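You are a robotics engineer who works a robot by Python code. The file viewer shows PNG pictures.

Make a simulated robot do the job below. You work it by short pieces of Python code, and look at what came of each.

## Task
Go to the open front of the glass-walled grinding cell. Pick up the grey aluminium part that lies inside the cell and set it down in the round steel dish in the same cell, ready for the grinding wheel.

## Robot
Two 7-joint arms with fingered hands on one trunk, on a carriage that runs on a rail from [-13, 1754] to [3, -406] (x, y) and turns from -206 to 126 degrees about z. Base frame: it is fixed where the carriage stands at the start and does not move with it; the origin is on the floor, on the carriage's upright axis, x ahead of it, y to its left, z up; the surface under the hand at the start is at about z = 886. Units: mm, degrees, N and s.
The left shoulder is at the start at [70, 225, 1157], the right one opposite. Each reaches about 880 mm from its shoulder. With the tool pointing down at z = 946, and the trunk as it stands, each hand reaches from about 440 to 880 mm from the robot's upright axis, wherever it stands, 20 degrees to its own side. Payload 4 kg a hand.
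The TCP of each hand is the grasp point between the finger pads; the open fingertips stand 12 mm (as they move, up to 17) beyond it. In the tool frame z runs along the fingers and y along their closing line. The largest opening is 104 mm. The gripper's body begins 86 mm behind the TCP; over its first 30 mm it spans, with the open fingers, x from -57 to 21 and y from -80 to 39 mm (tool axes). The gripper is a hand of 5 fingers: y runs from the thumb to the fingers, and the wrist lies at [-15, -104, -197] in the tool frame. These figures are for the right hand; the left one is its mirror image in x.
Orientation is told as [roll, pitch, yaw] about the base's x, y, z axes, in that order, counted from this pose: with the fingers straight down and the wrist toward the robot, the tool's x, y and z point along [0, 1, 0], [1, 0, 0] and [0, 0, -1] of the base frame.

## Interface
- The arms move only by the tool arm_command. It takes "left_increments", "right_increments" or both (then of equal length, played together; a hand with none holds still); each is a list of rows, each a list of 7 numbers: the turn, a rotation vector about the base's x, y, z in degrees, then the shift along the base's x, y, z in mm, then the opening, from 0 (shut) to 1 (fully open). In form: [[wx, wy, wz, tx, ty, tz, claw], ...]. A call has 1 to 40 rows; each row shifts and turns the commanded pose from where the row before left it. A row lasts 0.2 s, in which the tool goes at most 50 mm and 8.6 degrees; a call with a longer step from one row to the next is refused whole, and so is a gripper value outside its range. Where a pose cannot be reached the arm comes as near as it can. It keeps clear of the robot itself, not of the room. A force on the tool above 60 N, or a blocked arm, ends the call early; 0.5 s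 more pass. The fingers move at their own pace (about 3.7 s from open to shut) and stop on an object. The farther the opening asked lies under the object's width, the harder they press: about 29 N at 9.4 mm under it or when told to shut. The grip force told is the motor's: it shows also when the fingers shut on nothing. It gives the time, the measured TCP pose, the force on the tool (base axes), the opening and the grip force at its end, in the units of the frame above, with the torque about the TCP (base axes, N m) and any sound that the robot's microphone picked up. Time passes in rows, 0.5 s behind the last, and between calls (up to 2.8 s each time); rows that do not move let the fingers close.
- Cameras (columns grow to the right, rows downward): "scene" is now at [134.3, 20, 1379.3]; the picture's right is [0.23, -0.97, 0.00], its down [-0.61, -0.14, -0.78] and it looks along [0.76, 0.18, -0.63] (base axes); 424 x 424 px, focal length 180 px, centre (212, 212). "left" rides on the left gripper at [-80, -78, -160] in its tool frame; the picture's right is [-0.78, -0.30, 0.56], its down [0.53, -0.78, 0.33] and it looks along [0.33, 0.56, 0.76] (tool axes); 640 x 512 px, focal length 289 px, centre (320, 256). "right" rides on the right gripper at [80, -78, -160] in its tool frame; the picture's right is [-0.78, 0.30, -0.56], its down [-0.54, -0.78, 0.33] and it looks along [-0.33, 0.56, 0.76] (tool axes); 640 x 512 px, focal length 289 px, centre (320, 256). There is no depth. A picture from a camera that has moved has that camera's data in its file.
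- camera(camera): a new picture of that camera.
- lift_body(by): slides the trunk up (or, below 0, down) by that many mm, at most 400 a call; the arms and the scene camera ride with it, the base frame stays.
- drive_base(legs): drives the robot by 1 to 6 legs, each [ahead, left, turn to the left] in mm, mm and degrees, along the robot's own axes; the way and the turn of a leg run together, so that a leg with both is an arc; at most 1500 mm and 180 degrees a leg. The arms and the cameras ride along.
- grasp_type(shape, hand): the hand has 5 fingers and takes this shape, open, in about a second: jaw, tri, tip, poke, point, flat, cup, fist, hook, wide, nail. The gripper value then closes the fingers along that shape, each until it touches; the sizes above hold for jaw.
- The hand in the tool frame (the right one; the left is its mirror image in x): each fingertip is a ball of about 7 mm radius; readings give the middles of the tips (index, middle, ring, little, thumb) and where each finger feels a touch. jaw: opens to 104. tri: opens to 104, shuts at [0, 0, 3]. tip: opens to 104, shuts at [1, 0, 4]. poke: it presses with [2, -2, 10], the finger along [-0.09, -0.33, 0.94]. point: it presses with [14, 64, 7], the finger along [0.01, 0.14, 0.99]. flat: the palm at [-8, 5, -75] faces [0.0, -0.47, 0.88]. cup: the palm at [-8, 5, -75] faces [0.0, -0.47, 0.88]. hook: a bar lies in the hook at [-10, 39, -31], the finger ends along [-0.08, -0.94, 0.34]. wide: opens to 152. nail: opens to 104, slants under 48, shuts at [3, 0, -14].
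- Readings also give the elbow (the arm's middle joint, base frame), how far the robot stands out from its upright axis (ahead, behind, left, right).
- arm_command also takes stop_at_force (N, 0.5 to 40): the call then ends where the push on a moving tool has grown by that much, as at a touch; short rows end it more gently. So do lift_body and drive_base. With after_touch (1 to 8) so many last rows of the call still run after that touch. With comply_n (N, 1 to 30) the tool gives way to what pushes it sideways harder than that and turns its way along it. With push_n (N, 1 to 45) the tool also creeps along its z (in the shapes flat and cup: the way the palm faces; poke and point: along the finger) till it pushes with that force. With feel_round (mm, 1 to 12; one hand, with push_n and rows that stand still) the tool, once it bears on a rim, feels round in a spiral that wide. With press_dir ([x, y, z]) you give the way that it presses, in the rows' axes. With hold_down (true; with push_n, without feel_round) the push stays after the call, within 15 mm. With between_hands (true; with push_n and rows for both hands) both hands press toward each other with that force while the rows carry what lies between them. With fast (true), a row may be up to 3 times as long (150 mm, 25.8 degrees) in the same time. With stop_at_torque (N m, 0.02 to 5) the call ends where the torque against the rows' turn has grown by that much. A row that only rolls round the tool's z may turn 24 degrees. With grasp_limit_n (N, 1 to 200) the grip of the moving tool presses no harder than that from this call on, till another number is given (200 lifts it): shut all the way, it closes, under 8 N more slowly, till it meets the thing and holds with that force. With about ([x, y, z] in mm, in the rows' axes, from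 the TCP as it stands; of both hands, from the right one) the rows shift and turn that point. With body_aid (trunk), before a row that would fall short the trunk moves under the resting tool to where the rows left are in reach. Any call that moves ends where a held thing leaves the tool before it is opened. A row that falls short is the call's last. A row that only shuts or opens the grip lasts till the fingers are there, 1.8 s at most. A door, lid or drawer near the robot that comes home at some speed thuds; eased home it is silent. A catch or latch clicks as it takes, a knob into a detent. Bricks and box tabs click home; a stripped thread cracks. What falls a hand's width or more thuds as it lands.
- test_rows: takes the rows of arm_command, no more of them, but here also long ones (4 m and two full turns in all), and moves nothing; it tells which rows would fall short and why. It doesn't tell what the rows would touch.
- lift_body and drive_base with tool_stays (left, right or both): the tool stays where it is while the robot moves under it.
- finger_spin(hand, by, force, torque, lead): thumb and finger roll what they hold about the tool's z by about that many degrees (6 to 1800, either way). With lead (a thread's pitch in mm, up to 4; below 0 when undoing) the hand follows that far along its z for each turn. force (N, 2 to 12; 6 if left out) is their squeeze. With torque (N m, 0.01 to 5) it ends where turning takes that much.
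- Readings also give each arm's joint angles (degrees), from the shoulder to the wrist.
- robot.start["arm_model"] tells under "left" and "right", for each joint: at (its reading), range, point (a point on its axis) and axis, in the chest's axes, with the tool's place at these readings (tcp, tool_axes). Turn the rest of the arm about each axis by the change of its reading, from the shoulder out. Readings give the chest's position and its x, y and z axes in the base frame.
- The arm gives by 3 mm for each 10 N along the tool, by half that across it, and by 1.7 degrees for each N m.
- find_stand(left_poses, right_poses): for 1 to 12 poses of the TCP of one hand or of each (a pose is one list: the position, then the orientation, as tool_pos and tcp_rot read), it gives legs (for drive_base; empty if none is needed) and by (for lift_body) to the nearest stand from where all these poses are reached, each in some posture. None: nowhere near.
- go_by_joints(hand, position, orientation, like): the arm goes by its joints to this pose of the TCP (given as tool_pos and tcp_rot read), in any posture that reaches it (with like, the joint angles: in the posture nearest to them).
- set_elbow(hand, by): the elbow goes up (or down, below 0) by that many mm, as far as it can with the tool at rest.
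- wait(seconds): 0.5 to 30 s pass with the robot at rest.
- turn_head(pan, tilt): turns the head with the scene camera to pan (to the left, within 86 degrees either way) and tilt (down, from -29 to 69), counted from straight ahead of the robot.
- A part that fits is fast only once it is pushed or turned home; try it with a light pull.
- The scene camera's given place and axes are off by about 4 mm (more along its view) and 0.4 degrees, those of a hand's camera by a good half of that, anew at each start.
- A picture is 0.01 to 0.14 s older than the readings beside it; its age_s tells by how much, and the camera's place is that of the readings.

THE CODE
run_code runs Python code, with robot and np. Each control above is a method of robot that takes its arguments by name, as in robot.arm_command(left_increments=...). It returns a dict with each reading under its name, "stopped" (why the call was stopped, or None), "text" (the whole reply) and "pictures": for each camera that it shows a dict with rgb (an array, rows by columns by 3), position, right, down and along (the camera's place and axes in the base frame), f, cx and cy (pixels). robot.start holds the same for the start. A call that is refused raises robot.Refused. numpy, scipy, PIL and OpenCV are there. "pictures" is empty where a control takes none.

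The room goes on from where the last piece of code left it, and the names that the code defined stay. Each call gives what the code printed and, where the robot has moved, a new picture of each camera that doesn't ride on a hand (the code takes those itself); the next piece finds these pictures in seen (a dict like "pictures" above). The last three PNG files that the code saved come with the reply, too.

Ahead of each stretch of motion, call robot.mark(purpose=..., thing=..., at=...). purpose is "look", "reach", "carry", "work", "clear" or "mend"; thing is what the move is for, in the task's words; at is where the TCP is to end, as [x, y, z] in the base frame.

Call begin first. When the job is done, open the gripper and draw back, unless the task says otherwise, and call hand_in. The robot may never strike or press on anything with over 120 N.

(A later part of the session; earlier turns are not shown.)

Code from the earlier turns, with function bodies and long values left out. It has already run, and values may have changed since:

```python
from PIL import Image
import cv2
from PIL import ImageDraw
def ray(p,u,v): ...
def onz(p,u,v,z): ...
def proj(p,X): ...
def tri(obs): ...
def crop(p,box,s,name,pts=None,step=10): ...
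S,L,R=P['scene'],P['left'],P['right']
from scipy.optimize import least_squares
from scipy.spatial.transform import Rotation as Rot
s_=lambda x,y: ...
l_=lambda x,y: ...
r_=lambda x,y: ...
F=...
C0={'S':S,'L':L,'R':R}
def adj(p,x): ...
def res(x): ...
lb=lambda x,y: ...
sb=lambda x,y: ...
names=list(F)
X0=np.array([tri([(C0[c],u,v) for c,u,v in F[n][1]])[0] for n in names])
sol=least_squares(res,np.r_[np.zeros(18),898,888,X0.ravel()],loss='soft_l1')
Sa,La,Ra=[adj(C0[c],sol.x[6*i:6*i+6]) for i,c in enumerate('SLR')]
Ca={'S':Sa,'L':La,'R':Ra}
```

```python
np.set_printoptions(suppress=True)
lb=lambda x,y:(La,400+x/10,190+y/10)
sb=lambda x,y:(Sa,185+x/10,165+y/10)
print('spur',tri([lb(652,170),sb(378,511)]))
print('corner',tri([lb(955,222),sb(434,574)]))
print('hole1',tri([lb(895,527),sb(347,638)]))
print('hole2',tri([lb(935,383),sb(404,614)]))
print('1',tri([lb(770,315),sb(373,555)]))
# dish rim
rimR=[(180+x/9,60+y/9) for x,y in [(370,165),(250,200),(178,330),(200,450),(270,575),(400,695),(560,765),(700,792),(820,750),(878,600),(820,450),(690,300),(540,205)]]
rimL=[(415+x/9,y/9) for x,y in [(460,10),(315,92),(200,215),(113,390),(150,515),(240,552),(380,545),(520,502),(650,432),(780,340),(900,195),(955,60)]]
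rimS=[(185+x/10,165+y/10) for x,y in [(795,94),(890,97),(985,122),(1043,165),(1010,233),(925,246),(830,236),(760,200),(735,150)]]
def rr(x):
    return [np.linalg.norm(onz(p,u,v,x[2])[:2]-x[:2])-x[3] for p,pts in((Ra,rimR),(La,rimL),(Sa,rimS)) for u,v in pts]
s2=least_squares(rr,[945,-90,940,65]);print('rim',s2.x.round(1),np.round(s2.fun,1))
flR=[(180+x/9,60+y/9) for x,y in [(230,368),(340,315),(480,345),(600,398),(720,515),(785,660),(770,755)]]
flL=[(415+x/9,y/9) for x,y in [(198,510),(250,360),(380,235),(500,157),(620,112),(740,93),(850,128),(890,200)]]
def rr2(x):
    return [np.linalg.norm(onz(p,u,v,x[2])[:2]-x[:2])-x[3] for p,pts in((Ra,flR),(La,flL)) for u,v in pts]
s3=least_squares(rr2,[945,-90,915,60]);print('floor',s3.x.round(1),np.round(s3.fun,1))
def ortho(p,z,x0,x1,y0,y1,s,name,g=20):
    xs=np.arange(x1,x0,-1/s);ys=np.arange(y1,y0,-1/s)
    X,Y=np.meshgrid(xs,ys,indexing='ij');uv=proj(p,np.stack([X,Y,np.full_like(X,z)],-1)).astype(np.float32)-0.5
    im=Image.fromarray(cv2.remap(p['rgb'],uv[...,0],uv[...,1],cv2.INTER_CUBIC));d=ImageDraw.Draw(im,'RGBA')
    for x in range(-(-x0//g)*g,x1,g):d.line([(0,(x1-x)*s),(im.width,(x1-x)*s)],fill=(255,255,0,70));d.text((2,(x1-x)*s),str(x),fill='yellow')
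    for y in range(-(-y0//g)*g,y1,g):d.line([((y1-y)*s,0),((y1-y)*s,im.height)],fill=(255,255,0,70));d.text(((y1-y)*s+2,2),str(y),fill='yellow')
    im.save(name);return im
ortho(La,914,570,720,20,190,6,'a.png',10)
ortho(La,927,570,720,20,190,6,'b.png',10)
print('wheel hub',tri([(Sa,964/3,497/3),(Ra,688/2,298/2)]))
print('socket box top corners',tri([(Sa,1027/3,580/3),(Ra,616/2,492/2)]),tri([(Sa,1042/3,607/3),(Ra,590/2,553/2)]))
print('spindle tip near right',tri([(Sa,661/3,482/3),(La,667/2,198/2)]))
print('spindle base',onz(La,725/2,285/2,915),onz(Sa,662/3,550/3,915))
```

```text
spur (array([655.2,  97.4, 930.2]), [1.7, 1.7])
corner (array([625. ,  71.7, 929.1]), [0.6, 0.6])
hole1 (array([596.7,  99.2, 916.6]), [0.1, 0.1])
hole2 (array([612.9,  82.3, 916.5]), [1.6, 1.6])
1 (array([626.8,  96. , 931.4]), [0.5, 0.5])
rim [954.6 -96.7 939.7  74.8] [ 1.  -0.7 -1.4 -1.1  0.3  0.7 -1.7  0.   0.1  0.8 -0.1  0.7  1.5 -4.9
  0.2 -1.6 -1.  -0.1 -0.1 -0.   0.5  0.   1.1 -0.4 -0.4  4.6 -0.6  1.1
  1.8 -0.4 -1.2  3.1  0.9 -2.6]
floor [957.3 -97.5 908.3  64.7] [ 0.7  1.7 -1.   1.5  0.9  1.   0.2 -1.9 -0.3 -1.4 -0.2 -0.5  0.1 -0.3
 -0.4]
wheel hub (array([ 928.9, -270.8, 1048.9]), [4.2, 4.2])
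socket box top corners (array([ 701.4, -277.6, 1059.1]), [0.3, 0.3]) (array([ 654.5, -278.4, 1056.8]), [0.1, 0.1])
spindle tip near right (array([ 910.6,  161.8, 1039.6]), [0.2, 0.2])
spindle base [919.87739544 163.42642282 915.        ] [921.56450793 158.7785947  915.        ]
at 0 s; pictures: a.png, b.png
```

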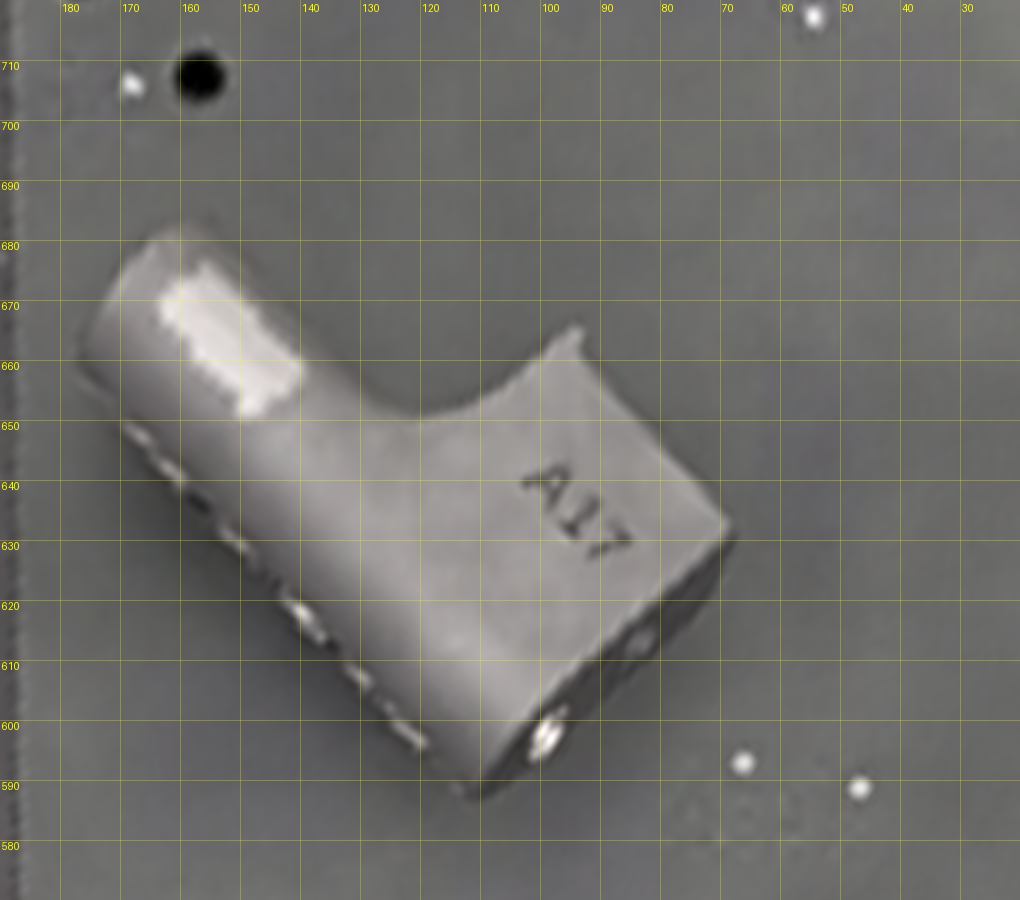

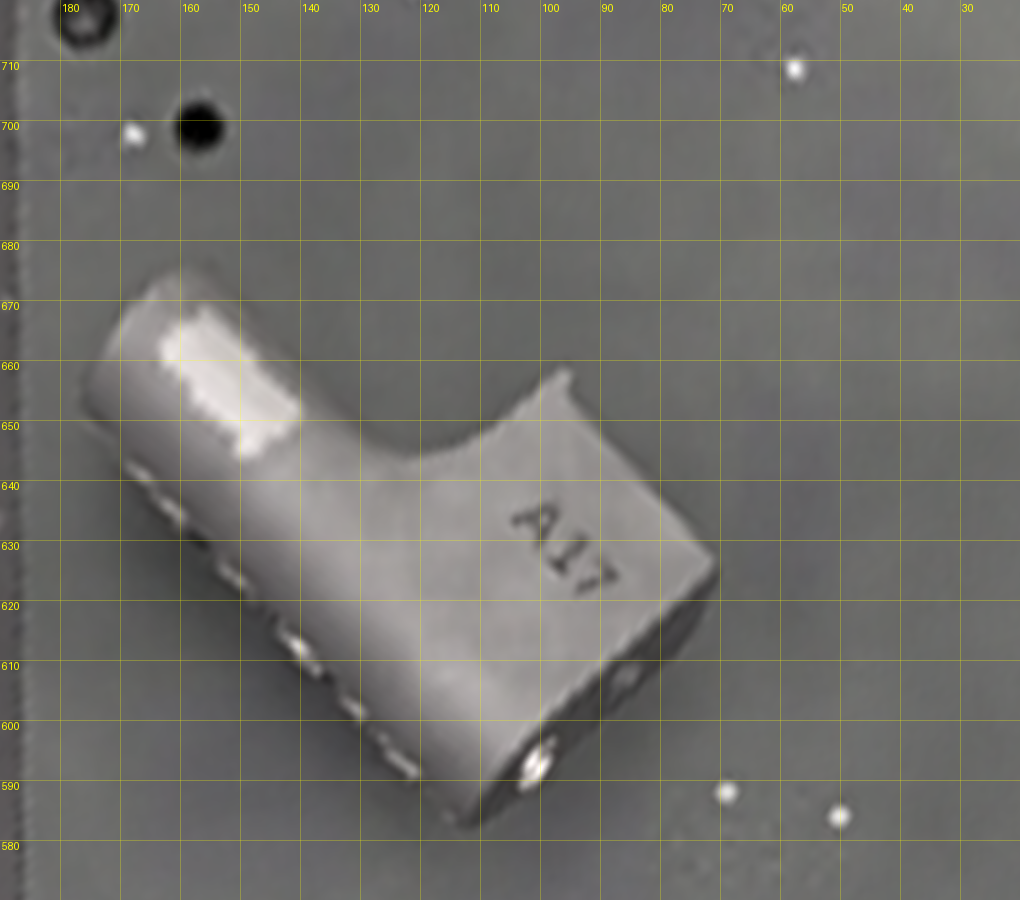

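```python
print('table FL',onz(Sa,255/3,718/3,886).round(),onz(La,548/2,917/2,886).round())
print('left post foot',onz(La,535/2,850/2,886).round(),onz(Sa,280/3,685/3,886).round())
print('table FR',onz(Sa,1215/3,900/3,886).round(),onz(Ra,562/2,930/2,886).round())
print('right post foot',[onz(Ra,u/2,v/2,886).round() for u,v in[(567,905),(573,875),(590,872),(603,845)]])
print('mid right post foot',onz(Sa,1025/3,570/3,886).round(),onz(Ra,735/2,400/2,886).round())
print('estop',tri([(Sa,763/3,955/3),(Sa,763/3,956/3)]),'panel corner',tri([(Sa,838/3,905/3),(Ra,38/2,857/2)]))
print('valve',tri([(Sa,1115/3,1045/3),(Ra,395/2,1005/2)]))
print('wheel edge',[ (lambda o,d:(o+d*(940-o[0])/d[0]).round())(*ray(Ra,u/2,v/2)) for u,v in[(612,280),(700,200),(773,285),(690,352),(632,225),(628,325)]])
print('grinder base',[onz(Ra,u/2,v/2,905).round() for u,v in[(570,257),(610,163),(610,283)]])
for h,yg,yp in(('left',-46,-46),('left',-46,-20),('right',-46,10),('right',134,20)):
    r=robot.find_stand(**{h+'_poses':[[622,106,915,0,0,yg],[622,106,1000,0,0,yg],[945,-115,1000,0,0,yp],[945,-115,925,0,0,yp]]})
    print(h,yg,yp,r['text'])
```

```text
table FL [462. 573. 886.] [459. 575. 886.]
left post foot [513. 576. 886.] [518. 585. 886.]
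table FR [ 473. -436.  886.] [ 470. -436.  886.]
right post foot [array([ 485., -434.,  886.]), array([ 504., -431.,  886.]), array([ 510., -445.,  886.]), array([ 531., -449.,  886.])]
mid right post foot [1045. -446.  886.] [1063. -446.  886.]
estop (array([ 134. ,   18.9, 1376.1]), [0.0, 0.0]) panel corner (array([ 418.4, -120.3,  833.1]), [1.4, 1.4])
valve (array([ 382.8, -384.5,  758.7]), [0.4, 0.4])
wheel edge [array([ 940., -216., 1000.]), array([ 940., -229., 1111.]), array([ 940., -320., 1102.]), array([ 940., -317.,  994.]), array([ 940., -201., 1055.]), array([ 940., -255.,  971.])]
grinder base [array([1046., -176.,  905.]), array([1243., -152.,  905.]), array([1057., -229.,  905.])]
left -46 -46 legs: None
by: None
left -46 -20 legs: [[0.5, -68.0, 0.0], [0.0, 0.0, -60.0]]
by: 0.0
right -46 10 legs: [[0.0, 0.0, 60.0]]
by: 0.0
right 134 20 legs: [[0.5, -68.0, 0.0], [0.0, 0.0, 60.0]]
by: 0.0
at 0 s; pictures: scene
```

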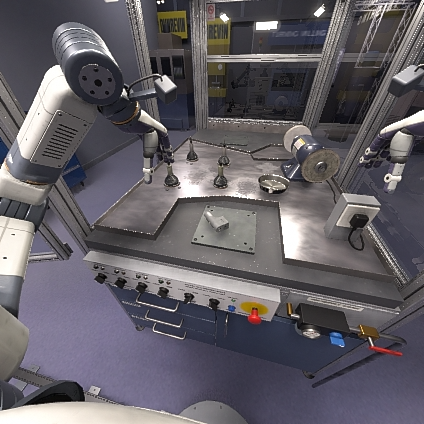

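```python
robot.mark(purpose='look',thing='open front of the grinding cell',at=[568,-251,1186])
r=robot.turn_head(pan=-52,tilt=35)
print(r['text'])
S1=robot.camera(camera='scene')['pictures']['scene'];print({k:v for k,v in S1.items() if k!='rgb'})
crop(S1,(0,0,424,424),3,'a.png',step=20)
crop(S,(0,180,130,300),8,'b.png')
crop(R,(230,390,430,512),6,'c.png')
```

```text
t: 1.8
left_tool_pos: [508.8, 238.9, 1175.7]
left_tcp_rot: [0.0, -0.1, 0.0]
left_force: [0.1, 0.3, 0.5]
left_torque: [0.01, -0.01, 0.0]
left_finger_gap: 103.7
left_grasp_force: 0.1
left_shape: jaw
left_fingertips: [[-6.1, 57.9, 2.7], [10.5, 59.2, 3.9], [27.9, 60.4, 0.2], [43.3, 56.3, -19.0], [0.2, -59.2, 1.8]]
left_joint angles: [85.2, 47.5, -41.1, 112.8, 69.4, -113.2, 49.2]
left_elbow: [311.5, 467.3, 1148.5]
right_tool_pos: [568.0, -251.3, 1186.4]
right_tcp_rot: [0.0, 0.0, -0.1]
right_force: [0.4, -0.2, -0.9]
right_torque: [-0.01, 0.01, -0.04]
right_finger_gap: 104.0
right_grasp_force: 0.1
right_shape: jaw
right_fingertips: [[5.4, 58.7, 3.0], [-11.0, 59.4, 3.7], [-27.9, 59.0, -0.1], [-43.4, 56.8, -18.9], [0.1, -58.9, 2.5]]
right_joint angles: [92.5, 47.1, -51.9, 100.0, -111.0, 104.2, -137.6]
right_elbow: [310.5, -461.8, 1181.8]
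trunk travel left (down, up): [-652.0, 288.0]
robot x, y, heading: [1.9, 1.7, 0.1]
stands out: [643.0, 228.0, 1974.0, 627.0]
chest position: [-0.8, 0.7, 1158.4]
chest axes: [[1.0, 0.0, 0.0], [0.0, 1.0, 0.0], [0.0, 0.0, 1.0]]
head pan, tilt: [-51.9, 34.9]
{'position': array([ 105. ,  -70.1, 1385.6]), 'right': array([-0.7869, -0.617 ,  0.    ]), 'down': array([-0.3533,  0.4506, -0.8198]), 'along': array([ 0.5059, -0.6452, -0.5726]), 'f': 179.5, 'cx': 212.0, 'cy': 212.0, 'age_s': 0.034}
at 2 s; pictures: scene, a.png, b.png, c.png
```

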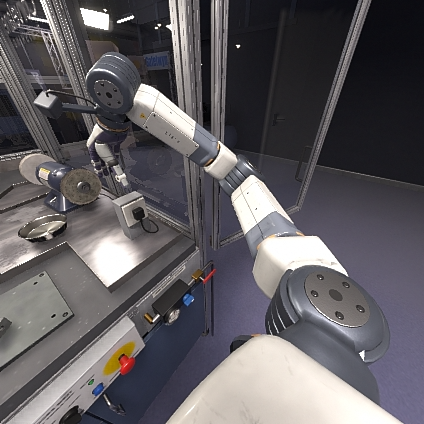

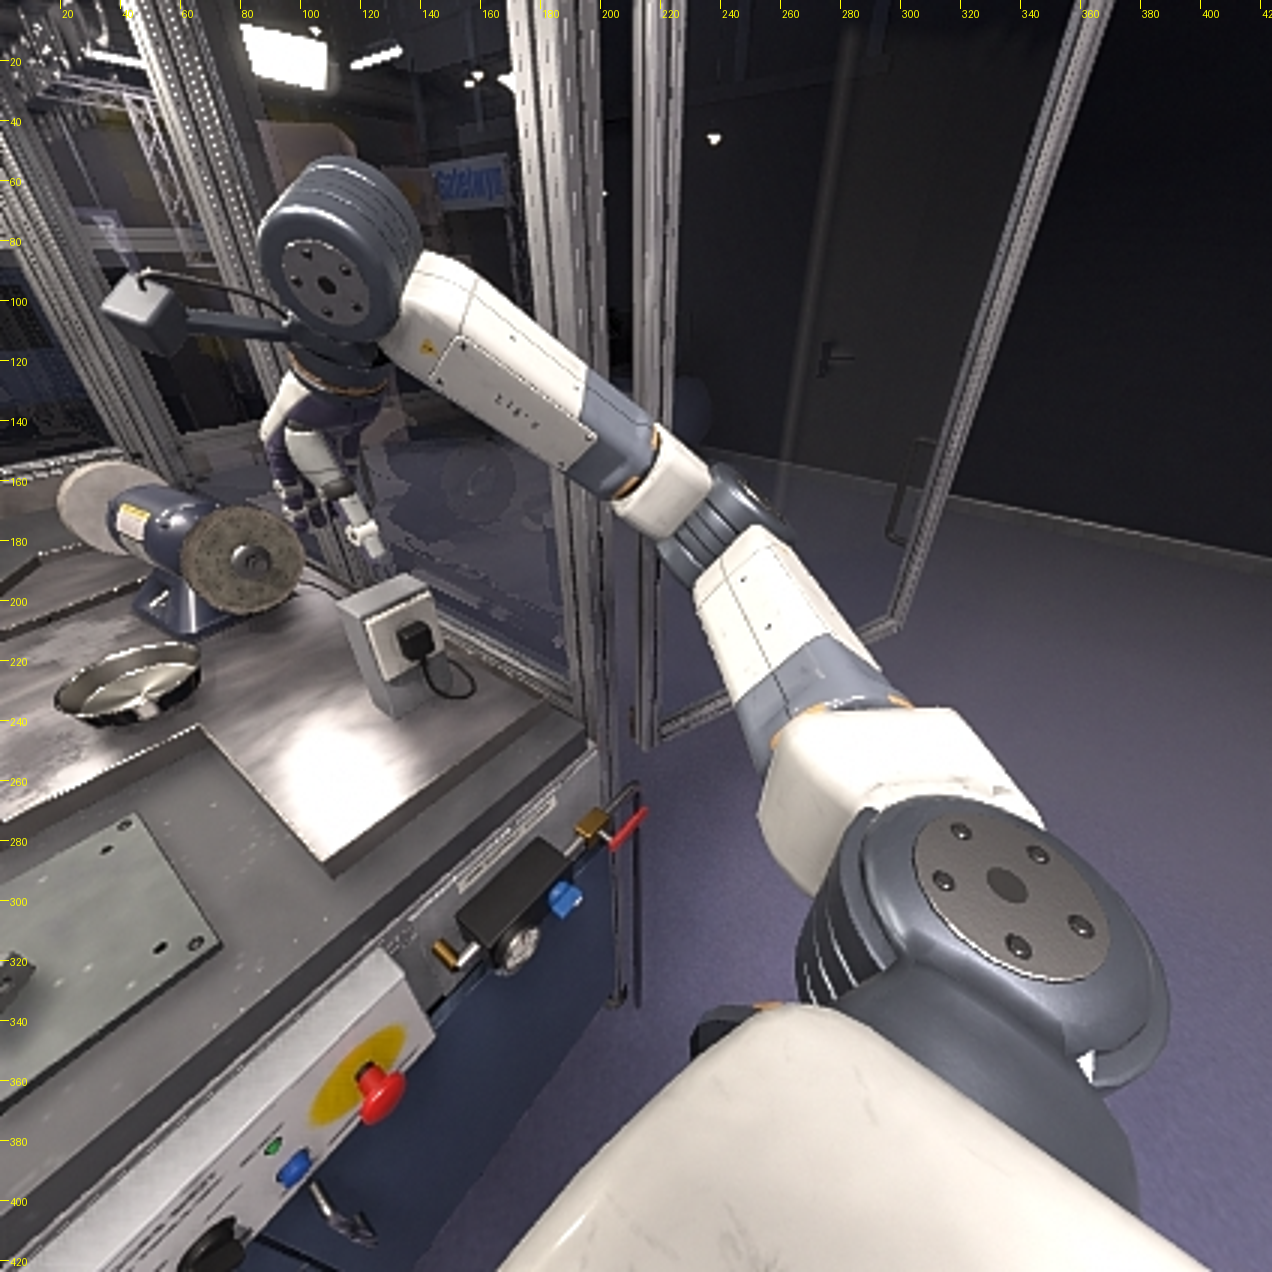

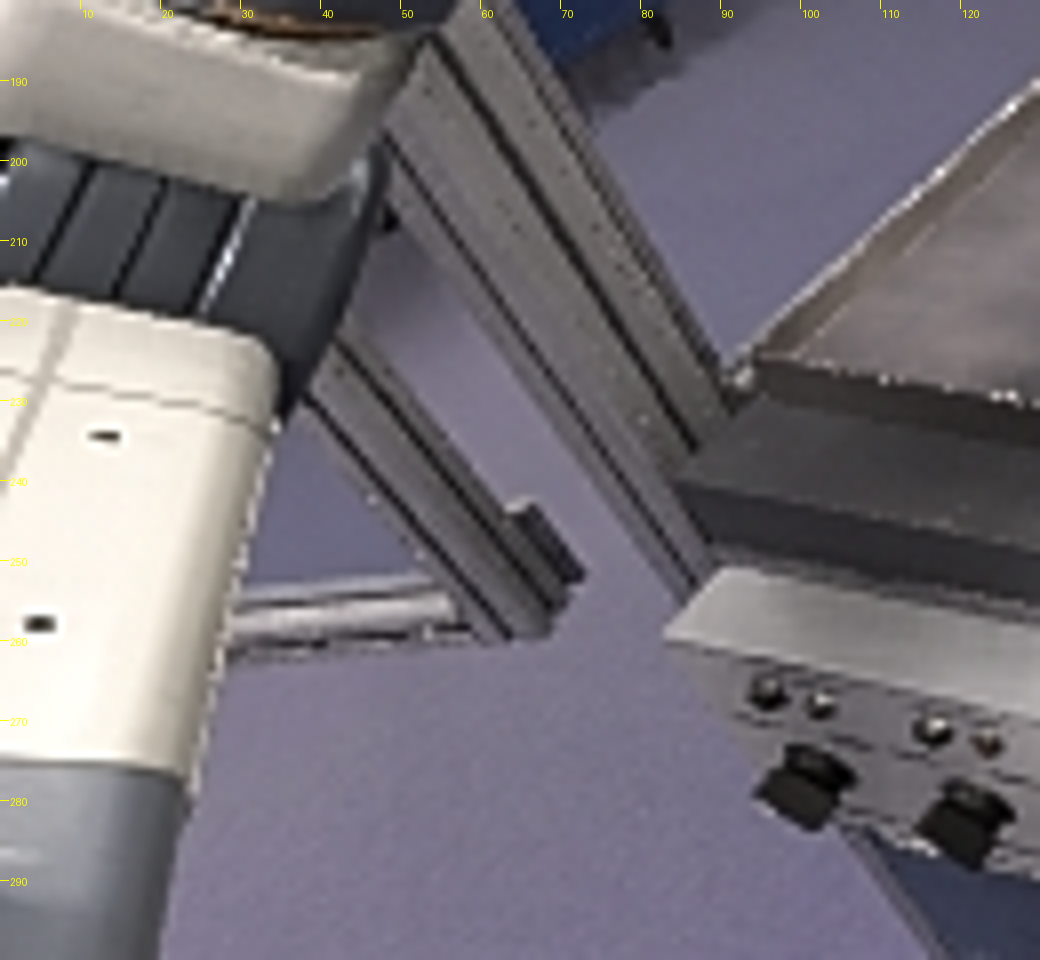

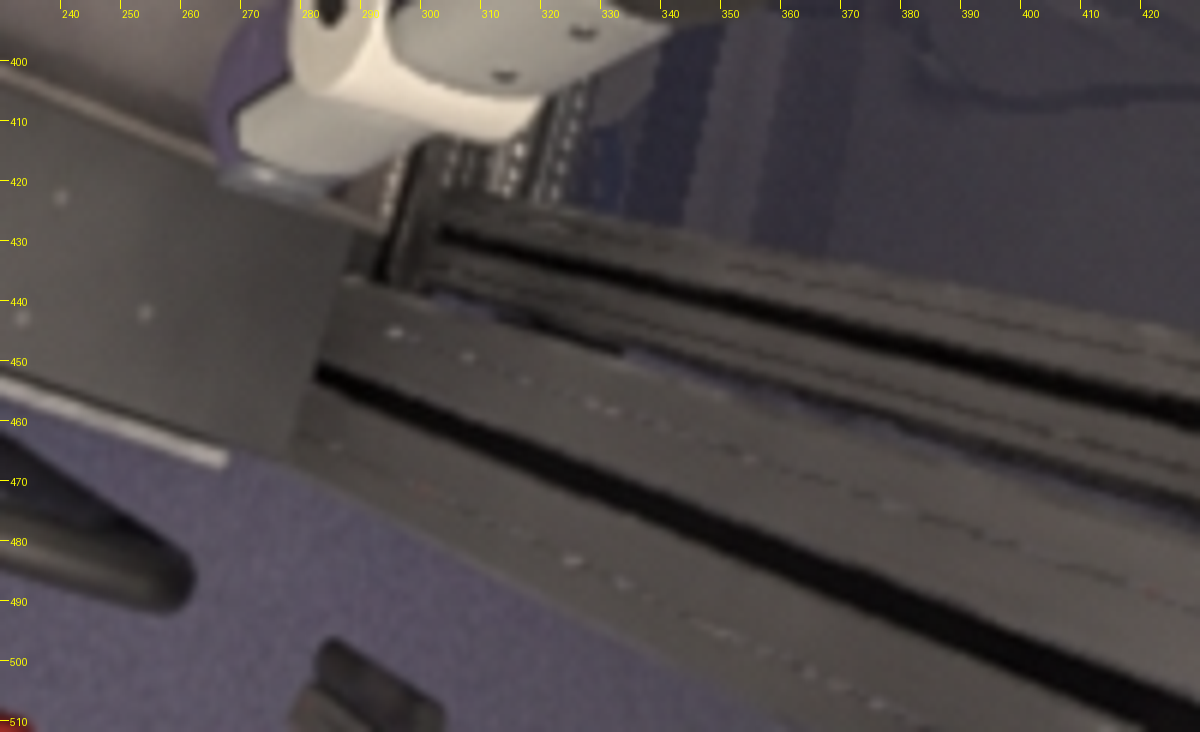

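```python
S1a=adj(S1,np.array([0,0,-3,0,0,0.]))
print('check holes',onz(S1a,107/3,849/3,897.5).round(1),onz(S1a,160/3,947/3,897.5).round(1))
print('right door foot',tri([(S1a,641/3,744/3),(Ra,230+296/6,390+690/6)]))
print('right hinge low',tri([(S1a,634/3,735/3),(Ra,230+328/6,390+655/6)]),'top',tri([(S1a,634/3,708/3),(Ra,230+425/6,390+725/6)]))
print('left hinge top',tri([(Sa,520/8,180+508/8),(La,514/2,987/2)]),'low',tri([(Sa,575/8,180+575/8),(La,553/2,972/2)]))
for z in(820,835,850):
    print(z,'R door',[onz(S1a,u/3,v/3,z).round()[:2] for u,v in[(641,744),(650,750),(660,746),(900,630)]],'L door',[onz(Sa,u/8,180+v/8,z).round()[:2] for u,v in[(570,600),(548,636),(230,662)]])
print('post',onz(S1a,590/3,730/3,886).round())
AM=robot.start['arm_model']
def fk(h,q):
    m=AM[h];Rm=np.eye(3);t=np.zeros(3);pts=[]
    for i in range(7):
        p=np.array(m['point'][i]);pts.append(Rm@p+t)
        Ri=Rot.from_rotvec(np.array(m['axis'][i])*np.radians(q[i]-m['at'][i])).as_matrix()
        t=Rm@(p-Ri@p)+t;Rm=Rm@Ri
    return Rm@np.array(m['tcp'])+t,Rm@np.array(m['tool_axes']).T,np.array(pts)
R0=np.array([[0,1,0],[1,0,0],[0,0,-1.]]).T
def Rof(rpy):return Rot.from_euler('xyz',rpy,degrees=True).as_matrix()@R0
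def ik(h,pos,rpy,stand,q0,ez):
    Rb=Rot.from_euler('z',stand[2],degrees=True).as_matrix();c=np.array([stand[0],stand[1],1158.])
    rg=np.array(AM[h]['range'])
    def f(q):
        p,Rm,pts=fk(h,q)
        return np.r_[Rb@p+c-pos,300*Rot.from_matrix(Rb@Rm@Rof(rpy).T).as_rotvec(),0.02*(pts[3][2]+1158-ez),0.003*(q-q0)]
    s=least_squares(f,np.clip(q0,rg[:,0]+.1,rg[:,1]-.1),bounds=(rg[:,0],rg[:,1]))
    pts=fk(h,s.x)[2]@Rb.T+c
    return s.x,np.linalg.norm(s.fun[:6]),pts
q=np.array(AM['right']['at'])
for pos,yaw in[([557,273,1186],50),([590,200,1110],90),([626,111,1020],134),([626,111,921],134),([626,111,1000],134),([780,20,1020],80),([949,-78,1000],15),([949,-78,935],15)]:
    q,e,pts=ik('right',np.array(pos),[0,0,yaw],(0,0,50),q,1180);print(pos,yaw,q.round(),round(e,1),'elbow',pts[3].round(),'wrist',pts[5].round())
```

```text
check holes [721.2   5.2 897.5] [567.5   4.3 897.5]
right door foot (array([ 419.3, -481.6,  840.9]), [0.4, 0.4])
right hinge low (array([ 429.5, -479.5,  853.7]), [0.1, 0.1]) top (array([ 428.8, -478.8,  904. ]), [0.0, 0.0])
left hinge top (array([421.5, 612.1, 899.2]), [0.8, 0.8]) low (array([420.8, 608.4, 855.1]), [0.5, 0.5])
820 R door [array([ 432., -498.]), array([ 415., -497.]), array([ 408., -512.]), array([  229., -1021.])] L door [array([427., 638.]), array([408., 631.]), array([363., 760.])]
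835 R door [array([ 423., -487.]), array([ 406., -485.]), array([ 400., -500.]), array([ 226., -996.])] L door [array([419., 621.]), array([400., 614.]), array([357., 740.])]
850 R door [array([ 414., -475.]), array([ 398., -474.]), array([ 392., -488.]), array([ 222., -971.])] L door [array([411., 604.]), array([393., 598.]), array([351., 720.])]
post [ 460. -427.  886.]
[557, 273, 1186] 50 [  92.   47.  -52.  100. -111.  104. -137.] 0.0 elbow [ 556.  -59. 1180.] wrist [ 501.  183. 1383.]
[590, 200, 1110] 90 [  81.   66.  -51.  108.  -90.   84. -172.] 51.1 elbow [ 548. -172. 1146.] wrist [ 558.  104. 1309.]
[626, 111, 1020] 134 [  51.   50.   -8.  123.  -79.  115. -172.] 256.5 elbow [ 535. -118. 1037.] wrist [ 497.   64. 1298.]
[626, 111, 921] 134 [ 120.   67. -147.  123. -126.   26. -172.] 221.7 elbow [ 539. -186. 1215.] wrist [ 502.   86. 1049.]
[626, 111, 1000] 134 [ 136.   65. -147.  129. -111.   39. -172.] 243.3 elbow [ 526. -196. 1255.] wrist [ 474.   98. 1139.]
[780, 20, 1020] 80 [ 150.   85. -147.  102.  -99.   56. -172.] 151.6 elbow [ 498. -282. 1185.] wrist [ 651.   -0. 1200.]
[949, -78, 1000] 15 [ 106.   73. -108.   44.  -90.   54. -172.] 9.4 elbow [ 536. -208. 1185.] wrist [ 843. -115. 1195.]
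[949, -78, 935] 15 [  91.   73.  -98.   43.  -90.   48. -172.] 7.7 elbow [ 538. -206. 1157.] wrist [ 844. -115. 1131.]
at 2 s; pictures: none, as the robot has not moved
```

```python
wR=[(612,280),(632,225),(700,200),(750,220),(773,285),(750,332),(690,352),(628,325)]
wS=[(903,497),(925,458),(965,445),(1005,460),(1019,492),(995,533),(950,548),(915,533)]
wS1=[(181,555),(195,520),(235,504),(285,522),(304,562),(288,600),(245,613),(200,595)]
def onx(p,u,v,x):
    o,d=ray(p,u,v);return o+d*(x-o[0])/d[0]
def rw(x):return [np.linalg.norm(onx(p,u/s,v/s,x[0])[1:]-x[1:3])-x[3] for p,pts,s in((Ra,wR,2),(Sa,wS,3),(S1a,wS1,3)) for u,v in pts]
sw=least_squares(rw,[940,-275,1045,75]);print('wheel',sw.x.round(1),np.abs(sw.fun).max())
print('dish centre',tri([(Sa,185+86.8,165+21.7),(La,415+521/9,369/9),(S1a,136/3,693/3)]))
def hand_rpy(yaw,pitch=5,roll=3):return [-roll,-pitch,yaw]
print(Rof(hand_rpy(0)).round(2))
for ez in(1130,1180,1240):
  q=np.array(AM['right']['at']);print('ez',ez)
  for pos,yaw,st in[([615,-20,1040],-20,0),([615,-20,1040],-20,25),([615,-20,1040],-20,46),([628,112,980],-46,46),([628,112,923],-46,46),([790,0,1010],-23,46),([956,-110,985],0,46),([956,-110,933],0,46)]:
    q,e,pts=ik('right',np.array(pos),hand_rpy(yaw),(0,0,st),q,ez);print(pos,yaw,st,q.round(),round(e,1),'elbow',pts[3].round(),'wrist',pts[5].round())
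```

```text
wheel [ 966.1 -273.6 1031.8   78. ] 6.808212900651213
dish centre (array([937.3, -89.1, 922.8]), [3.4, 0.8, 2.7])
[[ 0.    1.    0.09]
 [ 1.   -0.   -0.05]
 [-0.05  0.09 -0.99]]
ez 1130
[615, -20, 1040] -20 0 [  84.   11.  -70.   89. -141.  110. -100.] 0.0 elbow [ 406. -274. 1130.] wrist [ 500.   17. 1228.]
[615, -20, 1040] -20 25 [  88.   49.  -75.  113. -129.  115.  -86.] 0.0 elbow [ 477. -294. 1155.] wrist [ 500.   17. 1228.]
[615, -20, 1040] -20 46 [  95.   83.  -81.  129. -122.  115.  -82.] 0.0 elbow [ 492. -297. 1166.] wrist [ 500.   17. 1228.]
[628, 112, 980] -46 46 [ 106.   51. -110.  102. -107.  115.  -44.] 0.0 elbow [ 546. -121. 1214.] wrist [ 540.  196. 1168.]
[628, 112, 923] -46 46 [  92.   52. -101.  101. -116.  115.  -43.] 0.0 elbow [ 551. -120. 1163.] wrist [ 540.  196. 1111.]
[790, 0, 1010] -23 46 [  74.   70.  -63.   91. -138.  100. -102.] 0.0 elbow [ 526. -232. 1131.] wrist [ 677.   43. 1198.]
[956, -110, 985] 0 46 [  75.   67.  -58.   45. -126.   61. -156.] 0.0 elbow [ 533. -213. 1130.] wrist [ 835. -115. 1173.]
[956, -110, 933] 0 46 [  77.   68.  -74.   45. -118.   52. -151.] 0.0 elbow [ 531. -217. 1129.] wrist [ 835. -115. 1121.]
ez 1180
[615, -20, 1040] -20 0 [  93.   14.  -82.   89. -130.  103.  -93.] 0.0 elbow [ 404. -285. 1180.] wrist [ 500.   17. 1228.]
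[615, -20, 1040] -20 25 [  95.   50.  -83.  113. -125.  111.  -83.] 0.0 elbow [ 475. -299. 1180.] wrist [ 499.   17. 1228.]
[615, -20, 1040] -20 46 [ 115.   83. -102.  129. -121.  113.  -81.] 0.0 elbow [ 490. -300. 1179.] wrist [ 499.   17. 1228.]
[628, 112, 980] -46 46 [ 106.   51. -110.  102. -107.  115.  -44.] 0.0 elbow [ 546. -121. 1214.] wrist [ 540.  196. 1168.]
[628, 112, 923] -46 46 [  97.   51. -107.  101. -112.  112.  -42.] 0.0 elbow [ 550. -117. 1180.] wrist [ 540.  196. 1111.]
[790, 0, 1010] -23 46 [ 102.   72.  -98.   91. -129.   93.  -95.] 0.0 elbow [ 524. -238. 1180.] wrist [ 677.   43. 1198.]
[956, -110, 985] 0 46 [ 101.   68. -106.   45. -105.   51. -150.] 0.0 elbow [ 531. -218. 1179.] wrist [ 835. -115. 1173.]
[956, -110, 933] 0 46 [ 102.   66. -123.   45.  -95.   42. -147.] 0.0 elbow [ 534. -210. 1179.] wrist [ 835. -115. 1121.]
ez 1240
[615, -20, 1040] -20 0 [ 104.   14.  -97.   89. -118.   93.  -87.] 0.0 elbow [ 395. -286. 1240.] wrist [ 500.   17. 1228.]
[615, -20, 1040] -20 25 [ 111.   49. -104.  113. -116.  101.  -77.] 0.0 elbow [ 464. -301. 1240.] wrist [ 499.   17. 1228.]
[615, -20, 1040] -20 46 [ 156.   79. -147.  129. -116.  106.  -77.] 0.0 elbow [ 481. -303. 1221.] wrist [ 500.   17. 1228.]
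[628, 112, 980] -46 46 [ 113.   49. -119.  102. -103.  110.  -43.] 0.0 elbow [ 541. -116. 1240.] wrist [ 540.  196. 1168.]
[628, 112, 923] -46 46 [ 112.   46. -129.  101. -102.  101.  -38.] 0.0 elbow [ 541.  -98. 1240.] wrist [ 540.  196. 1111.]
[790, 0, 1010] -23 46 [ 129.   67. -136.   91. -118.   84.  -89.] 0.0 elbow [ 516. -231. 1240.] wrist [ 677.   43. 1198.]
[956, -110, 985] 0 46 [ 119.   62. -147.   45.  -82.   41. -150.] 0.0 elbow [ 530. -201. 1225.] wrist [ 835. -115. 1173.]
[956, -110, 933] 0 46 [ 112.   62. -147.   45.  -80.   35. -147.] 0.0 elbow [ 536. -194. 1205.] wrist [ 835. -115. 1121.]
at 2 s; pictures: none, as the robot has not moved
```

```python
from scipy.interpolate import PchipInterpolator
def mkrows(start,wps,claw,vmax=38,wmax=6.5,n=None):
    W=np.array([start]+wps,float)
    d=np.maximum(np.linalg.norm(np.diff(W[:,:3],axis=0),axis=1),np.linalg.norm(np.diff(W[:,3:],axis=0),axis=1)*vmax/wmax)
    s=np.r_[0,np.cumsum(d)];f=PchipInterpolator(s,W)
    if n is None:n=max(3,int(np.ceil(s[-1]/vmax*1.4)))
    t=np.linspace(0,1,n+1);u=0.25*t+0.75*(3*t**2-2*t**3);Q=f(u*s[-1])
    Rs=Rot.from_euler('xyz',Q[:,3:],degrees=True)
    cl=np.linspace(claw[0],claw[1],n+1)[1:] if isinstance(claw,tuple) else [claw]*n
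    return [[float(x) for x in np.r_[(Rs[i+1]*Rs[i].inv()).as_rotvec(degrees=True),Q[i+1,:3]-Q[i,:3],cl[i]]] for i in range(n)]
def pose(r):return list(r['right_tool_pos'])+list(r['right_tcp_rot'])
def show(r):print('\n'.join(l for l in r['text'].split('\n') if not l.startswith('left_')))
rows=mkrows(pose(r),[[650,-15,1035,-2,-4,-20]],(1.0,0.85))
t=robot.test_rows(right_increments=rows);print(len(rows),t['text'])
```

```text
11 every row is in reach
right fingertips at the last pose, as now bent (base frame): [[706.0, -29.0, 1036.0], [701.0, -46.0, 1035.0], [695.0, -62.0, 1040.0], [687.0, -74.0, 1059.0], [594.0, 5.0, 1029.0]]
at 2 s; pictures: scene
```

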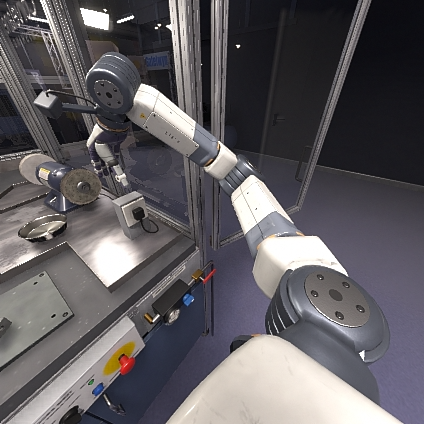

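```python
robot.mark(purpose='reach',thing='grey aluminium part',at=[650,-15,1035])
r=robot.arm_command(right_increments=rows);show(r)
R1=robot.camera(camera='right')['pictures']['right']
crop(R1,(0,0,640,512),2,'a.png',step=20)
```

```text
t: 4.4
right_tool_pos: [649.6, -15.7, 1036.6]
right_tcp_rot: [-1.9, -4.0, -19.8]
right_force: [-0.3, -1.9, 0.5]
right_torque: [0.01, -0.05, 0.03]
right_finger_gap: 90.4
right_grasp_force: 1.8
right_shape: jaw
right_fingertips: [[4.9, 48.4, 6.5], [-11.5, 50.9, 4.2], [-27.0, 51.8, 0.2], [-43.2, 51.3, -15.5], [-0.3, -52.2, 3.5]]
right_joint angles: [90.1, 11.1, -78.6, 80.9, -133.4, 99.6, -99.1]
right_elbow: [405.5, -269.1, 1164.5]
right joints allow a turn about the tool's z of: [70.0, -60.0]
trunk travel left (down, up): [-652.0, 288.0]
robot x, y, heading: [1.9, 1.7, 0.1]
stands out: [716.0, 228.0, 1974.0, 627.0]
chest position: [-0.9, -0.6, 1158.4]
chest axes: [[1.0, 0.0, 0.0003], [0.0, 1.0, 0.0002], [-0.0003, -0.0002, 1.0]]
head pan, tilt: [-51.9, 34.9]
at 4 s; pictures: scene, a.png
```

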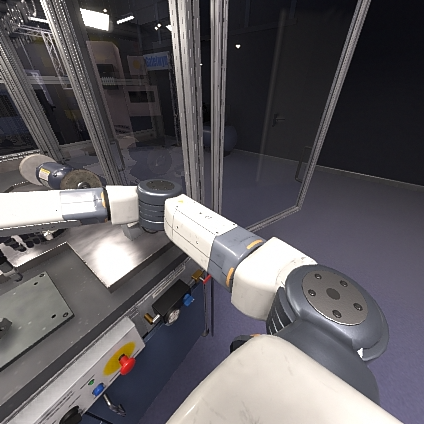

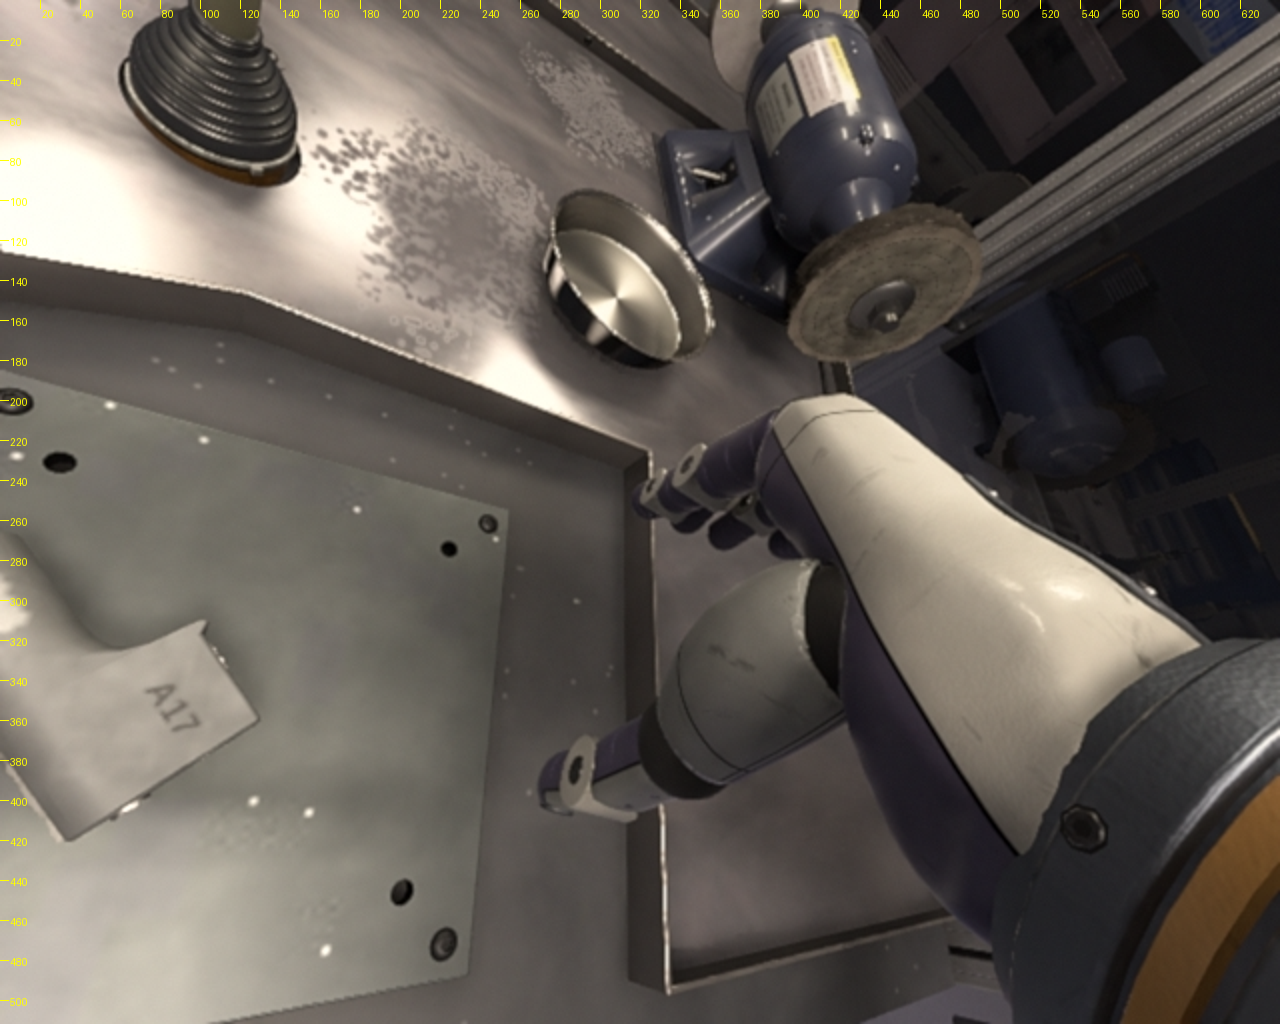

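```python
robot.mark(purpose='reach',thing='grey aluminium part',at=[650,-15,1035])
r=robot.drive_base(legs=[[0,0,46]],tool_stays='right');print(r['text'])
R2=robot.camera(camera='right')['pictures']['right']
crop(R1,(255,80,375,200),9,'a.png')
crop(R1,(0,260,170,430),6,'b.png')
```

```text
t: 11.1
left_tool_pos: [197.1, 526.4, 1176.3]
left_tcp_rot: [-0.1, 0.0, 44.3]
left_force: [0.8, 0.4, 0.8]
left_torque: [0.03, -0.03, -0.02]
left_finger_gap: 103.7
left_grasp_force: 0.2
left_shape: jaw
left_fingertips: [[-6.1, 57.9, 2.7], [10.5, 59.2, 3.9], [27.9, 60.4, 0.2], [43.3, 56.3, -19.0], [0.2, -59.2, 1.8]]
left_joint angles: [85.3, 47.4, -41.1, 112.7, 69.5, -113.3, 49.1]
left_elbow: [-103.2, 550.1, 1153.5]
right_tool_pos: [648.5, -34.5, 1036.7]
right_tcp_rot: [-2.1, -4.0, -21.6]
right_force: [-0.9, 0.8, 0.0]
right_torque: [0.0, 0.02, -0.03]
right_finger_gap: 88.5
right_grasp_force: 0.1
right_shape: jaw
right_fingertips: [[6.5, 51.4, 4.7], [-11.5, 50.9, 4.2], [-27.0, 51.8, 0.2], [-42.2, 48.9, -16.0], [-0.3, -52.2, 3.5]]
right_joint angles: [85.2, 82.6, -71.5, 122.2, -124.9, 111.2, -87.1]
right_elbow: [484.4, -309.5, 1160.5]
trunk travel left (down, up): [-651.0, 289.0]
robot x, y, heading: [-1.6, -3.2, 44.2]
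stands out: [1458.0, 525.0, 1511.0, 629.0]
chest position: [-0.9, -1.4, 1156.5]
chest axes: [[0.7163, 0.6978, -0.0001], [-0.6978, 0.7163, 0.0], [0.0001, 0.0001, 1.0]]
head pan, tilt: [-51.9, 34.9]
at 11 s; pictures: scene, a.png, b.png
```

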